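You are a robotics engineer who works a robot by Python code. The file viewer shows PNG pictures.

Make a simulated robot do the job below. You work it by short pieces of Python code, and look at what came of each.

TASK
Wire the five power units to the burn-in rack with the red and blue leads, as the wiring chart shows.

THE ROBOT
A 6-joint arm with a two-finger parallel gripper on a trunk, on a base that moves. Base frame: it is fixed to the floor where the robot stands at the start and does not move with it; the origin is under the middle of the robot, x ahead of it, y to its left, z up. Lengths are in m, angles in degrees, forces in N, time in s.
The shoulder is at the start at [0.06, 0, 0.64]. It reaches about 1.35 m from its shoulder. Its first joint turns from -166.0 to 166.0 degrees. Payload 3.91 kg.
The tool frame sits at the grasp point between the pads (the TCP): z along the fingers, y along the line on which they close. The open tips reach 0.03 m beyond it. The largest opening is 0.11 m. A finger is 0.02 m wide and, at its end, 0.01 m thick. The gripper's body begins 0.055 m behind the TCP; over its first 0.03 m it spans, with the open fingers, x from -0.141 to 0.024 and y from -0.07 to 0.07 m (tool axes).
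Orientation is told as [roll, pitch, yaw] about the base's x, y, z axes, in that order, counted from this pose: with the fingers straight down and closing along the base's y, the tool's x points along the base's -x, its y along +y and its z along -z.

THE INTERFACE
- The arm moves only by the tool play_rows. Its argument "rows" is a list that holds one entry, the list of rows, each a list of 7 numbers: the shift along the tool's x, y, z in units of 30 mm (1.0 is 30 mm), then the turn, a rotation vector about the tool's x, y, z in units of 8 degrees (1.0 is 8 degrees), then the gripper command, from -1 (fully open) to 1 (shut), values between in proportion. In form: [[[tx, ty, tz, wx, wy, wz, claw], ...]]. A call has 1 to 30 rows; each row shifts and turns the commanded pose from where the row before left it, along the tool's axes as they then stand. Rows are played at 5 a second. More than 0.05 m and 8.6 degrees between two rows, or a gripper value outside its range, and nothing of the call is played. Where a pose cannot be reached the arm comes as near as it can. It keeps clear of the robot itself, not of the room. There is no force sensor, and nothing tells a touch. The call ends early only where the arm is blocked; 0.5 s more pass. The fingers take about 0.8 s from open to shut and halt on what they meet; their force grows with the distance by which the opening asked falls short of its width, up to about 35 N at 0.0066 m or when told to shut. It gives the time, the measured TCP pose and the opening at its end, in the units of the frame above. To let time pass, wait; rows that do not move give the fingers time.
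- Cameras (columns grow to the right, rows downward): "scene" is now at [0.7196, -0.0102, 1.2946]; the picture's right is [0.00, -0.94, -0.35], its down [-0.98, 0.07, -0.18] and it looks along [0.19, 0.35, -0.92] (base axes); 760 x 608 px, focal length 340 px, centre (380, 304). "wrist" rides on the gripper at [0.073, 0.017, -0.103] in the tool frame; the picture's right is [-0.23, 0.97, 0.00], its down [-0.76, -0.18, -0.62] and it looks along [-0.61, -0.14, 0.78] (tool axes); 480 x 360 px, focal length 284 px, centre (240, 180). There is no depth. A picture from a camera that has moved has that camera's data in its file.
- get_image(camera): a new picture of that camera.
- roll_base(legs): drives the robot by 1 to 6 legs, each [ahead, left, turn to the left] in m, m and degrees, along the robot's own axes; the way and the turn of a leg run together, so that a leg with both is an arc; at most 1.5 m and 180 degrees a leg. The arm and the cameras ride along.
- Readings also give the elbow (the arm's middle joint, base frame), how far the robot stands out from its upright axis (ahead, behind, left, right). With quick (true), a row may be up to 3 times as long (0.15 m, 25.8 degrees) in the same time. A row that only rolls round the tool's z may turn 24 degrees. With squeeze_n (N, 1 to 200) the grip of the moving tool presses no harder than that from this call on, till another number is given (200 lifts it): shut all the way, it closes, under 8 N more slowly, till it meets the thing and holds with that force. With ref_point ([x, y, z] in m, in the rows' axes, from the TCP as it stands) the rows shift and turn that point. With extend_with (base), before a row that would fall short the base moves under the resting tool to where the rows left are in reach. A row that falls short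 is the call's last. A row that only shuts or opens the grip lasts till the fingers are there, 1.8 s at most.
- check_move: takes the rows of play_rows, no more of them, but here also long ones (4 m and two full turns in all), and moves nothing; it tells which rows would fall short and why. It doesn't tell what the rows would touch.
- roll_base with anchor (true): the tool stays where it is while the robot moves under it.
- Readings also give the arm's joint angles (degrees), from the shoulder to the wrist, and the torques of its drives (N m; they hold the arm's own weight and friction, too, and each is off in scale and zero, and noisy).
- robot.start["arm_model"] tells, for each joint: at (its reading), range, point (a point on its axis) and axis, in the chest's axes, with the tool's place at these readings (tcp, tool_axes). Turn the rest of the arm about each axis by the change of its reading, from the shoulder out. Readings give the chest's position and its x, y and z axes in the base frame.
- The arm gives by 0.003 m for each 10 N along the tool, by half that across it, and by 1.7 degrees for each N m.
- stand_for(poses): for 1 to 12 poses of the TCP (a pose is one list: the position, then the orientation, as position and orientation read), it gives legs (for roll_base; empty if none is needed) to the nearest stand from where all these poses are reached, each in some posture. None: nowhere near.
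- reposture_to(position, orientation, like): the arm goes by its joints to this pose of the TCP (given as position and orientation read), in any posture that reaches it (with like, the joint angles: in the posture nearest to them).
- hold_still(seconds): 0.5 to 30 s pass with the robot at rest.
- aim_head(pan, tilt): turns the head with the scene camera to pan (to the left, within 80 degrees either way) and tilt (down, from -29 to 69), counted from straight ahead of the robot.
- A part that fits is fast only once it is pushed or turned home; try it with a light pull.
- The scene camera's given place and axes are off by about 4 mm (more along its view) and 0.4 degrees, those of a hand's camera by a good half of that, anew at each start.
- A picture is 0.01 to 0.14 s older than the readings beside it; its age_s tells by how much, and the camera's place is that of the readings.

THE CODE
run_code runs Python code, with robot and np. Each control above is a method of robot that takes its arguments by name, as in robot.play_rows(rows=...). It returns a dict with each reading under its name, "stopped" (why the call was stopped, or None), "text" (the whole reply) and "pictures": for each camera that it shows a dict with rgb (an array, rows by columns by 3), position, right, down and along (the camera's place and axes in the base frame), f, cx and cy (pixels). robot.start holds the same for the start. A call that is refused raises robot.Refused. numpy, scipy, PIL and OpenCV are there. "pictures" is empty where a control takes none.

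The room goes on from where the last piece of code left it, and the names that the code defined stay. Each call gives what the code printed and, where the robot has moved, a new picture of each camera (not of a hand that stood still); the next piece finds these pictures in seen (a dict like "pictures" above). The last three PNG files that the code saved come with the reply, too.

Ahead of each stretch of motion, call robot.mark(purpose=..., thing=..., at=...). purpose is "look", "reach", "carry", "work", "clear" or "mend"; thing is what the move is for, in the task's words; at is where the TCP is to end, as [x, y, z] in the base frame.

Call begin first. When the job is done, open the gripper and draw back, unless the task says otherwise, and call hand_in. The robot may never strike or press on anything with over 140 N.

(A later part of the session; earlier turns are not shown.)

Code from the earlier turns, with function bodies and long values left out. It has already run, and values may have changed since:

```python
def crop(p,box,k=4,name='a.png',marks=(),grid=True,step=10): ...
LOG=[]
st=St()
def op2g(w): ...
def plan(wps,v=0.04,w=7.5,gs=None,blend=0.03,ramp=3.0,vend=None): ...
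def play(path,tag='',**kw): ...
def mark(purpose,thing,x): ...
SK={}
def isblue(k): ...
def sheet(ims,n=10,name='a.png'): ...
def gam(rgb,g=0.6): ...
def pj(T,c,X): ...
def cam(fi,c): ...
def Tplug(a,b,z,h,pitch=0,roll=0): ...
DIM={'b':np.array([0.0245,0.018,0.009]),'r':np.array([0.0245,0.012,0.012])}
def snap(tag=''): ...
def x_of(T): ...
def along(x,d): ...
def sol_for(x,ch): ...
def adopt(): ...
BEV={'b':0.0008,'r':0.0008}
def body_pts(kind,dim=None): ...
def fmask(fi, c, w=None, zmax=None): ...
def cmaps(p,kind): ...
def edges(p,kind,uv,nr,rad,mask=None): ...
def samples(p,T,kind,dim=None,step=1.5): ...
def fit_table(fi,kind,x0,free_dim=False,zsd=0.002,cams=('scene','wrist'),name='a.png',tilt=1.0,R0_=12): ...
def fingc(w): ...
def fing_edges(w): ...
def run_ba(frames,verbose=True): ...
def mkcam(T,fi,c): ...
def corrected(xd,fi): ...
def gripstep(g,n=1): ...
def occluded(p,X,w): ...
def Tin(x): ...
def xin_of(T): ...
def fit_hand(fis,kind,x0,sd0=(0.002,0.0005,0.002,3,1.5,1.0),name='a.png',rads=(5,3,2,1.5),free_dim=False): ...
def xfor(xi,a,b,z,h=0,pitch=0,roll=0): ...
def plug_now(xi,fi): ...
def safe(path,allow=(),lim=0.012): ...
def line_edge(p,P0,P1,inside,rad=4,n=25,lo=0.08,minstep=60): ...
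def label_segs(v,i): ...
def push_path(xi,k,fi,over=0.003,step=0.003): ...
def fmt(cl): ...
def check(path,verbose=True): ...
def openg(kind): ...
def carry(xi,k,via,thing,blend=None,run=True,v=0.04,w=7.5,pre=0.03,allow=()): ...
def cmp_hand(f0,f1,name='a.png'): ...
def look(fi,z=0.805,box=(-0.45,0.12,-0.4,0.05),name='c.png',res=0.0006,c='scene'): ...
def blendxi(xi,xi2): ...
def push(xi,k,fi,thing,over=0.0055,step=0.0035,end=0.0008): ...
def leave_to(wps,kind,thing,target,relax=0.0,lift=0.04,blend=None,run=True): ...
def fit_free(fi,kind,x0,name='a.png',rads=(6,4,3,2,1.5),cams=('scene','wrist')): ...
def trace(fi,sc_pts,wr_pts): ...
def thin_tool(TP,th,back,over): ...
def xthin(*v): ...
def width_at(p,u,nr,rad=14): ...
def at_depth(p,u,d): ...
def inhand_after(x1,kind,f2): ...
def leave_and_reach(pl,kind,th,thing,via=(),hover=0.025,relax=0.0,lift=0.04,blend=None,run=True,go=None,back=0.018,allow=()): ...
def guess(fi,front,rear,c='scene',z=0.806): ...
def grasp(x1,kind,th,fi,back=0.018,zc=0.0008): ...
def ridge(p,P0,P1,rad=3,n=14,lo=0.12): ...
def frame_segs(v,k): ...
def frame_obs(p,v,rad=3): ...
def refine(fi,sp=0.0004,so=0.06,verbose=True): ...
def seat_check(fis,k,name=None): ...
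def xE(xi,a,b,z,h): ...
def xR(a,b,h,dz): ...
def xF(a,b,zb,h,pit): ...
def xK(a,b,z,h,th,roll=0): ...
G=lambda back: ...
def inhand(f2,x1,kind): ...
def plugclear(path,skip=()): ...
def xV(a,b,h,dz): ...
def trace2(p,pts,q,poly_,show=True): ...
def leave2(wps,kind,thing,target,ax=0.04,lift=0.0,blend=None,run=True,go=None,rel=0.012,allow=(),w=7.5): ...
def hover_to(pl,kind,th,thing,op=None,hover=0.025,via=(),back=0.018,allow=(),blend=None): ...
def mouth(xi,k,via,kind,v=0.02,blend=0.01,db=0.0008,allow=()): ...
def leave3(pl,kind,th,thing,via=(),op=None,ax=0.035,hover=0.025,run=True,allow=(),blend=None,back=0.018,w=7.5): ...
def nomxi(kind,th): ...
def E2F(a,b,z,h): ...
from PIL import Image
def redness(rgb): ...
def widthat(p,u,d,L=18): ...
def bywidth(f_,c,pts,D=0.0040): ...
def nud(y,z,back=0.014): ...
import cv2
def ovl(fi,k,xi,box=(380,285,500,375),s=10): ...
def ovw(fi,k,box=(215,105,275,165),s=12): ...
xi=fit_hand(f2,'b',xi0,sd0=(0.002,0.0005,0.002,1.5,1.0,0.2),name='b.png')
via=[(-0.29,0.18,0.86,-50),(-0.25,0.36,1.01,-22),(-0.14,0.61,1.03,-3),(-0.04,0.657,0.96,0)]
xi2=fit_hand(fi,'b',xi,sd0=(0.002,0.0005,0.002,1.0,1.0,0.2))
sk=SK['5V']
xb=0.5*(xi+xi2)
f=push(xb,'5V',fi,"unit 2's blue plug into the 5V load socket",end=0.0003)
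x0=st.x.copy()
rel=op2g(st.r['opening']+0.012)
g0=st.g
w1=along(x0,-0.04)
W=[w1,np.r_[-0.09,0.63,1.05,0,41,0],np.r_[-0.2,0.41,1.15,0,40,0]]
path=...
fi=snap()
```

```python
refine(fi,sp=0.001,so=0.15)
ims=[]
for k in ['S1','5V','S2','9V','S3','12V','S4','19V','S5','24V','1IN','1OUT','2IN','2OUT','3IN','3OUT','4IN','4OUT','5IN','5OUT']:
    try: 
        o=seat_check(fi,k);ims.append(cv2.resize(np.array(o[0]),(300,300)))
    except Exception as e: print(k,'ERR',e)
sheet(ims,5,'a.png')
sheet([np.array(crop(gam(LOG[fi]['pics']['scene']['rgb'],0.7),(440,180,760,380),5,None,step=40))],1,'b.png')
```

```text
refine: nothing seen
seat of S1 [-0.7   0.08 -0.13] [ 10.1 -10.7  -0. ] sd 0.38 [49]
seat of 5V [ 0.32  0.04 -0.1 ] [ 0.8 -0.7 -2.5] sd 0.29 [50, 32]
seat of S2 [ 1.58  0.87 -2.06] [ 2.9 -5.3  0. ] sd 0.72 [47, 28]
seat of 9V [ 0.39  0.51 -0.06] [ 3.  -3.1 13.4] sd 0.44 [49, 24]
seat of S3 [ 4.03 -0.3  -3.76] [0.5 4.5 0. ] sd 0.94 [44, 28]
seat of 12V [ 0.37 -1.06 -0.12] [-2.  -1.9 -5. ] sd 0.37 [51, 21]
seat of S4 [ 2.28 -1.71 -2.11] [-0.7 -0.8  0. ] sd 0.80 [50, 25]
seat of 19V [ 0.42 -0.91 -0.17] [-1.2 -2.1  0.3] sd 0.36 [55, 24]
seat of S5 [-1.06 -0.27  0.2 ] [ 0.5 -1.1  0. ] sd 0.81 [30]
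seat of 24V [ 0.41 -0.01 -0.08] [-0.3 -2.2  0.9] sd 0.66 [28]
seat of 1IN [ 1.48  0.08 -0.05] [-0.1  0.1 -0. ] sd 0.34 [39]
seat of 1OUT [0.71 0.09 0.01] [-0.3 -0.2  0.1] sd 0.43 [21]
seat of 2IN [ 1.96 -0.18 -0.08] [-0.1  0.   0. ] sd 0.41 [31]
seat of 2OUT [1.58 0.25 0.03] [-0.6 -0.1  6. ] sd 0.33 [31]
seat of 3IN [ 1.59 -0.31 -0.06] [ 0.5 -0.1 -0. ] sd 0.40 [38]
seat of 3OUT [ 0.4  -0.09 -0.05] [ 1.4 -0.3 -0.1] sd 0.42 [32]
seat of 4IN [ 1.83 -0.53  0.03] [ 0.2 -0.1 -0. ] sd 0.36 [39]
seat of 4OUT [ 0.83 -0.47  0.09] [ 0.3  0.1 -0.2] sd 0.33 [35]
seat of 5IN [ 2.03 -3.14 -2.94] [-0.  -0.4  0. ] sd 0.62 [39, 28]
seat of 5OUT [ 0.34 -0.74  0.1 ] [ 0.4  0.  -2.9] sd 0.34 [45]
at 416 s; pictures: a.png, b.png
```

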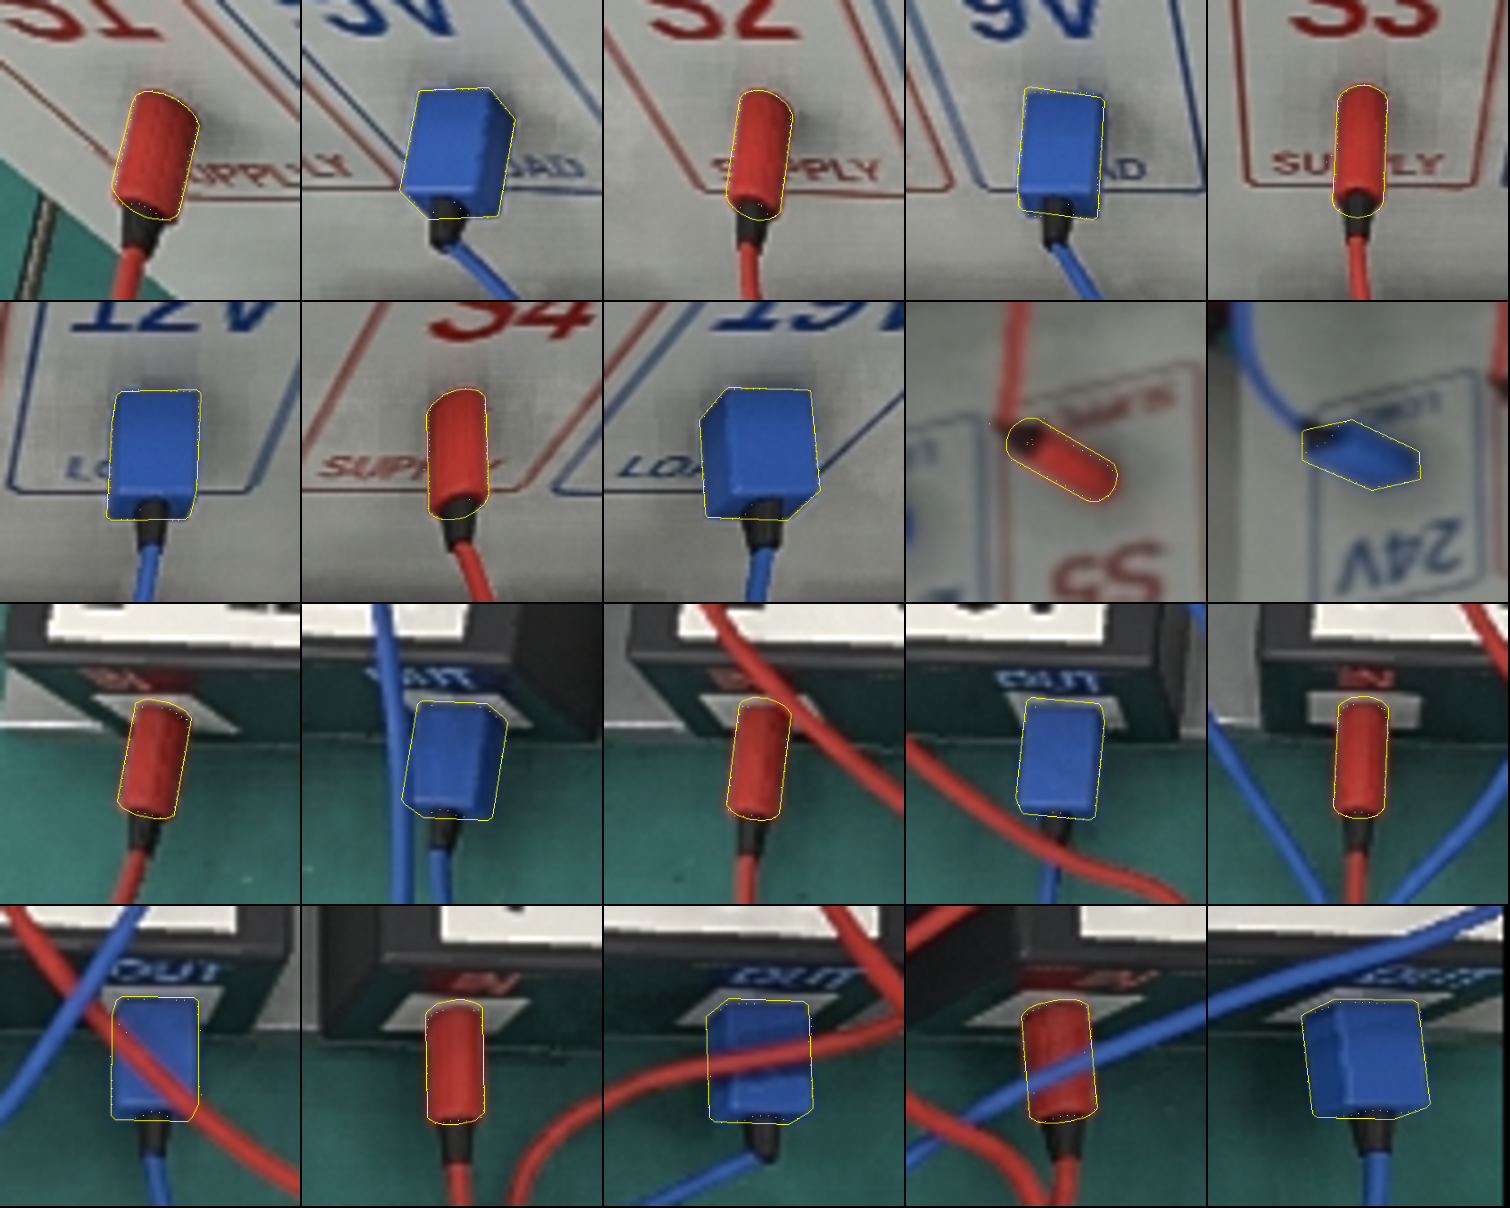

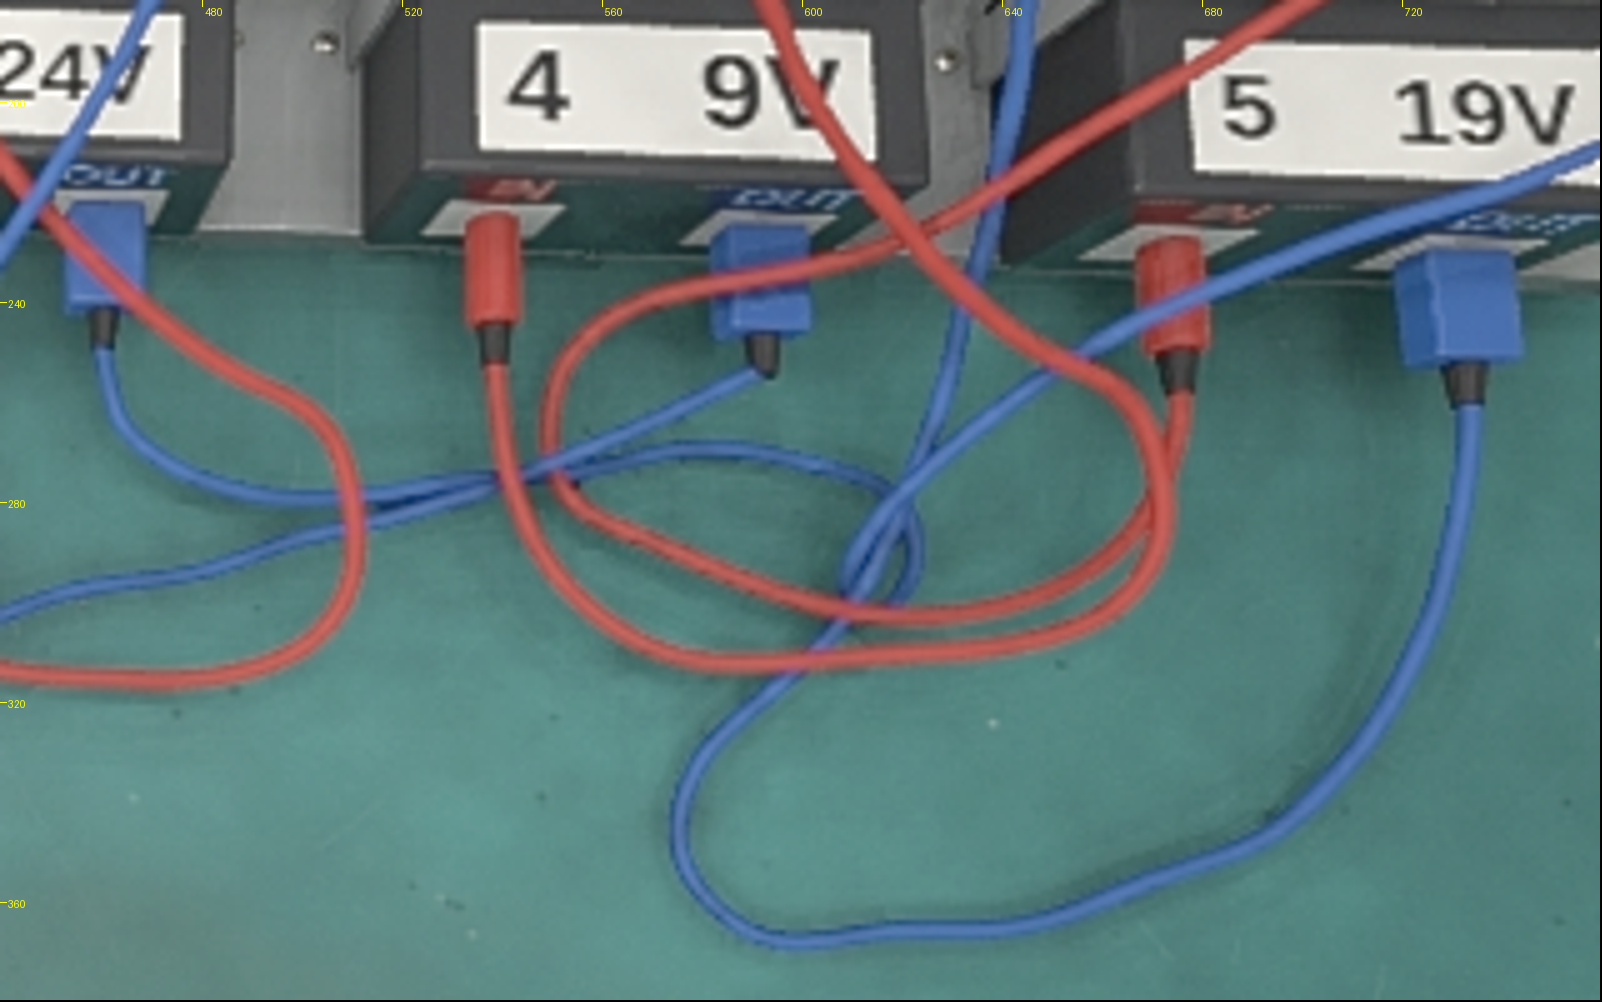

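```python
def nominal(f_,c,k,s=8,w=26):
    p=cam(f_,c);kind='b' if isblue(k) else 'r';T=Tplug(*SK[k],0)
    P=T[0]+body_pts(kind,np.r_[DIM[kind],BEV[kind]])@T[1].T;u=pj(p['T'],c,P);c0=u.mean(0);w=int(max(w*0.5,np.ptp(u,axis=0).max()*0.85));s=380/(2*w)
    M=np.array([[s,0,-(c0[0]-w)*s],[0,s,-(c0[1]-w)*s]])
    im=cv2.warpAffine(gam(p['rgb'],0.7),M,(380,380),flags=cv2.INTER_CUBIC)
    cv2.polylines(im,[cv2.convexHull(((u*s)+M[:,2]).round().astype(np.int32))],True,(255,255,0),1)
    cv2.putText(im,'%s f%d'%(k,f_),(5,20),0,0.6,(255,255,255),2);return im
L_=[(164,'scene','S1'),(163,'scene','S2'),(158,'scene','S3'),(157,'scene','S4'),(166,'scene','S5'),(166,'wrist','S5'),(166,'wrist','24V'),(160,'scene','5IN'),(160,'scene','4IN'),(160,'scene','3IN'),(160,'scene','2IN'),(154,'scene','1IN')]
sheet([nominal(*a) for a in L_],4,'a.png')
for f_,k in [(164,'S1'),(163,'S2'),(158,'S3'),(157,'S4'),(157,'19V'),(163,'9V'),(160,'5IN'),(160,'4IN'),(160,'3IN'),(160,'2IN'),(160,'2OUT'),(154,'1OUT'),(160,'12V')]:
    seat_check(f_,k)
```

```text
seat of S1 [-0.1   0.03 -0.05] [-0.5  0.2  0. ] sd 0.03 [171, 68]
seat of S2 [ 6.66 -3.81 -1.71] [ 3.5  1.8 -0. ] sd 1.43 [57]
seat of S3 [-0.12 -0.07 -0.05] [0.5 0.  0. ] sd 0.03 [159, 64]
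seat of S4 [ 6.41 -4.09 -1.85] [ 1.1  0.4 -0. ] sd 1.64 [55]
seat of 19V [ 0.03 -0.15 -0.01] [-0.1 -0.7  2. ] sd 0.49 [66]
seat of 9V [ 0.   -0.13 -0.03] [-0.  -0.7  2.7] sd 0.50 [64]
seat of 5IN [-0.34 -0.21 -1.  ] [-5.8 -8.   0. ] sd 0.40 [55, 24]
seat of 4IN [ 0.41 -0.09 -1.32] [-0.1 -2.1 -0. ] sd 0.31 [55, 32]
seat of 3IN [-0.48  0.11 -0.01] [ 0.8 -0.1 -0. ] sd 0.29 [44]
seat of 2IN [ 0.25  0.29 -0.16] [ 0.5 -0.2  0. ] sd 0.35 [53]
seat of 2OUT [-0.69  0.32 -0.01] [ 2.2 -3.1  1.8] sd 0.29 [58]
seat of 1OUT [ 0.16 -0.59 -0.18] [-0.3 -2.2 -0.6] sd 0.13 [85, 50]
seat of 12V [-1.38 -0.21 -0.23] [-1.5 -2.5 -0.1] sd 1.74 [23]
at 416 s; pictures: a.png
```

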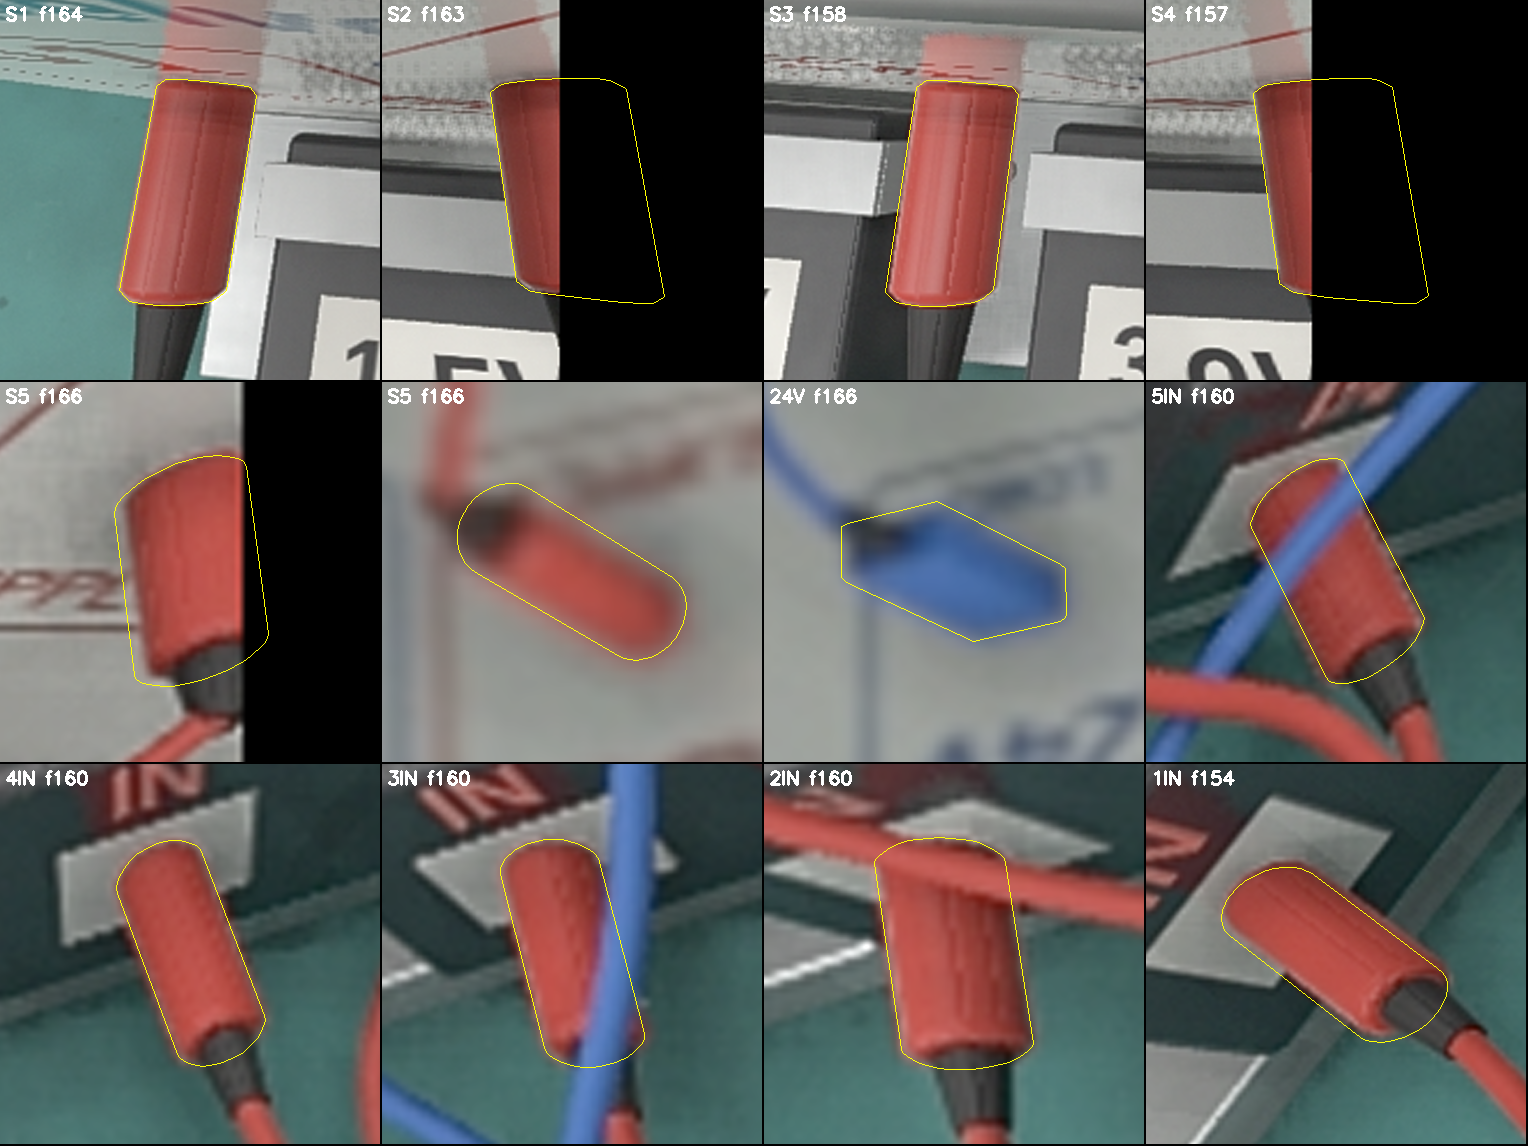

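Request:
hand_in()

```text
Handed in.
```

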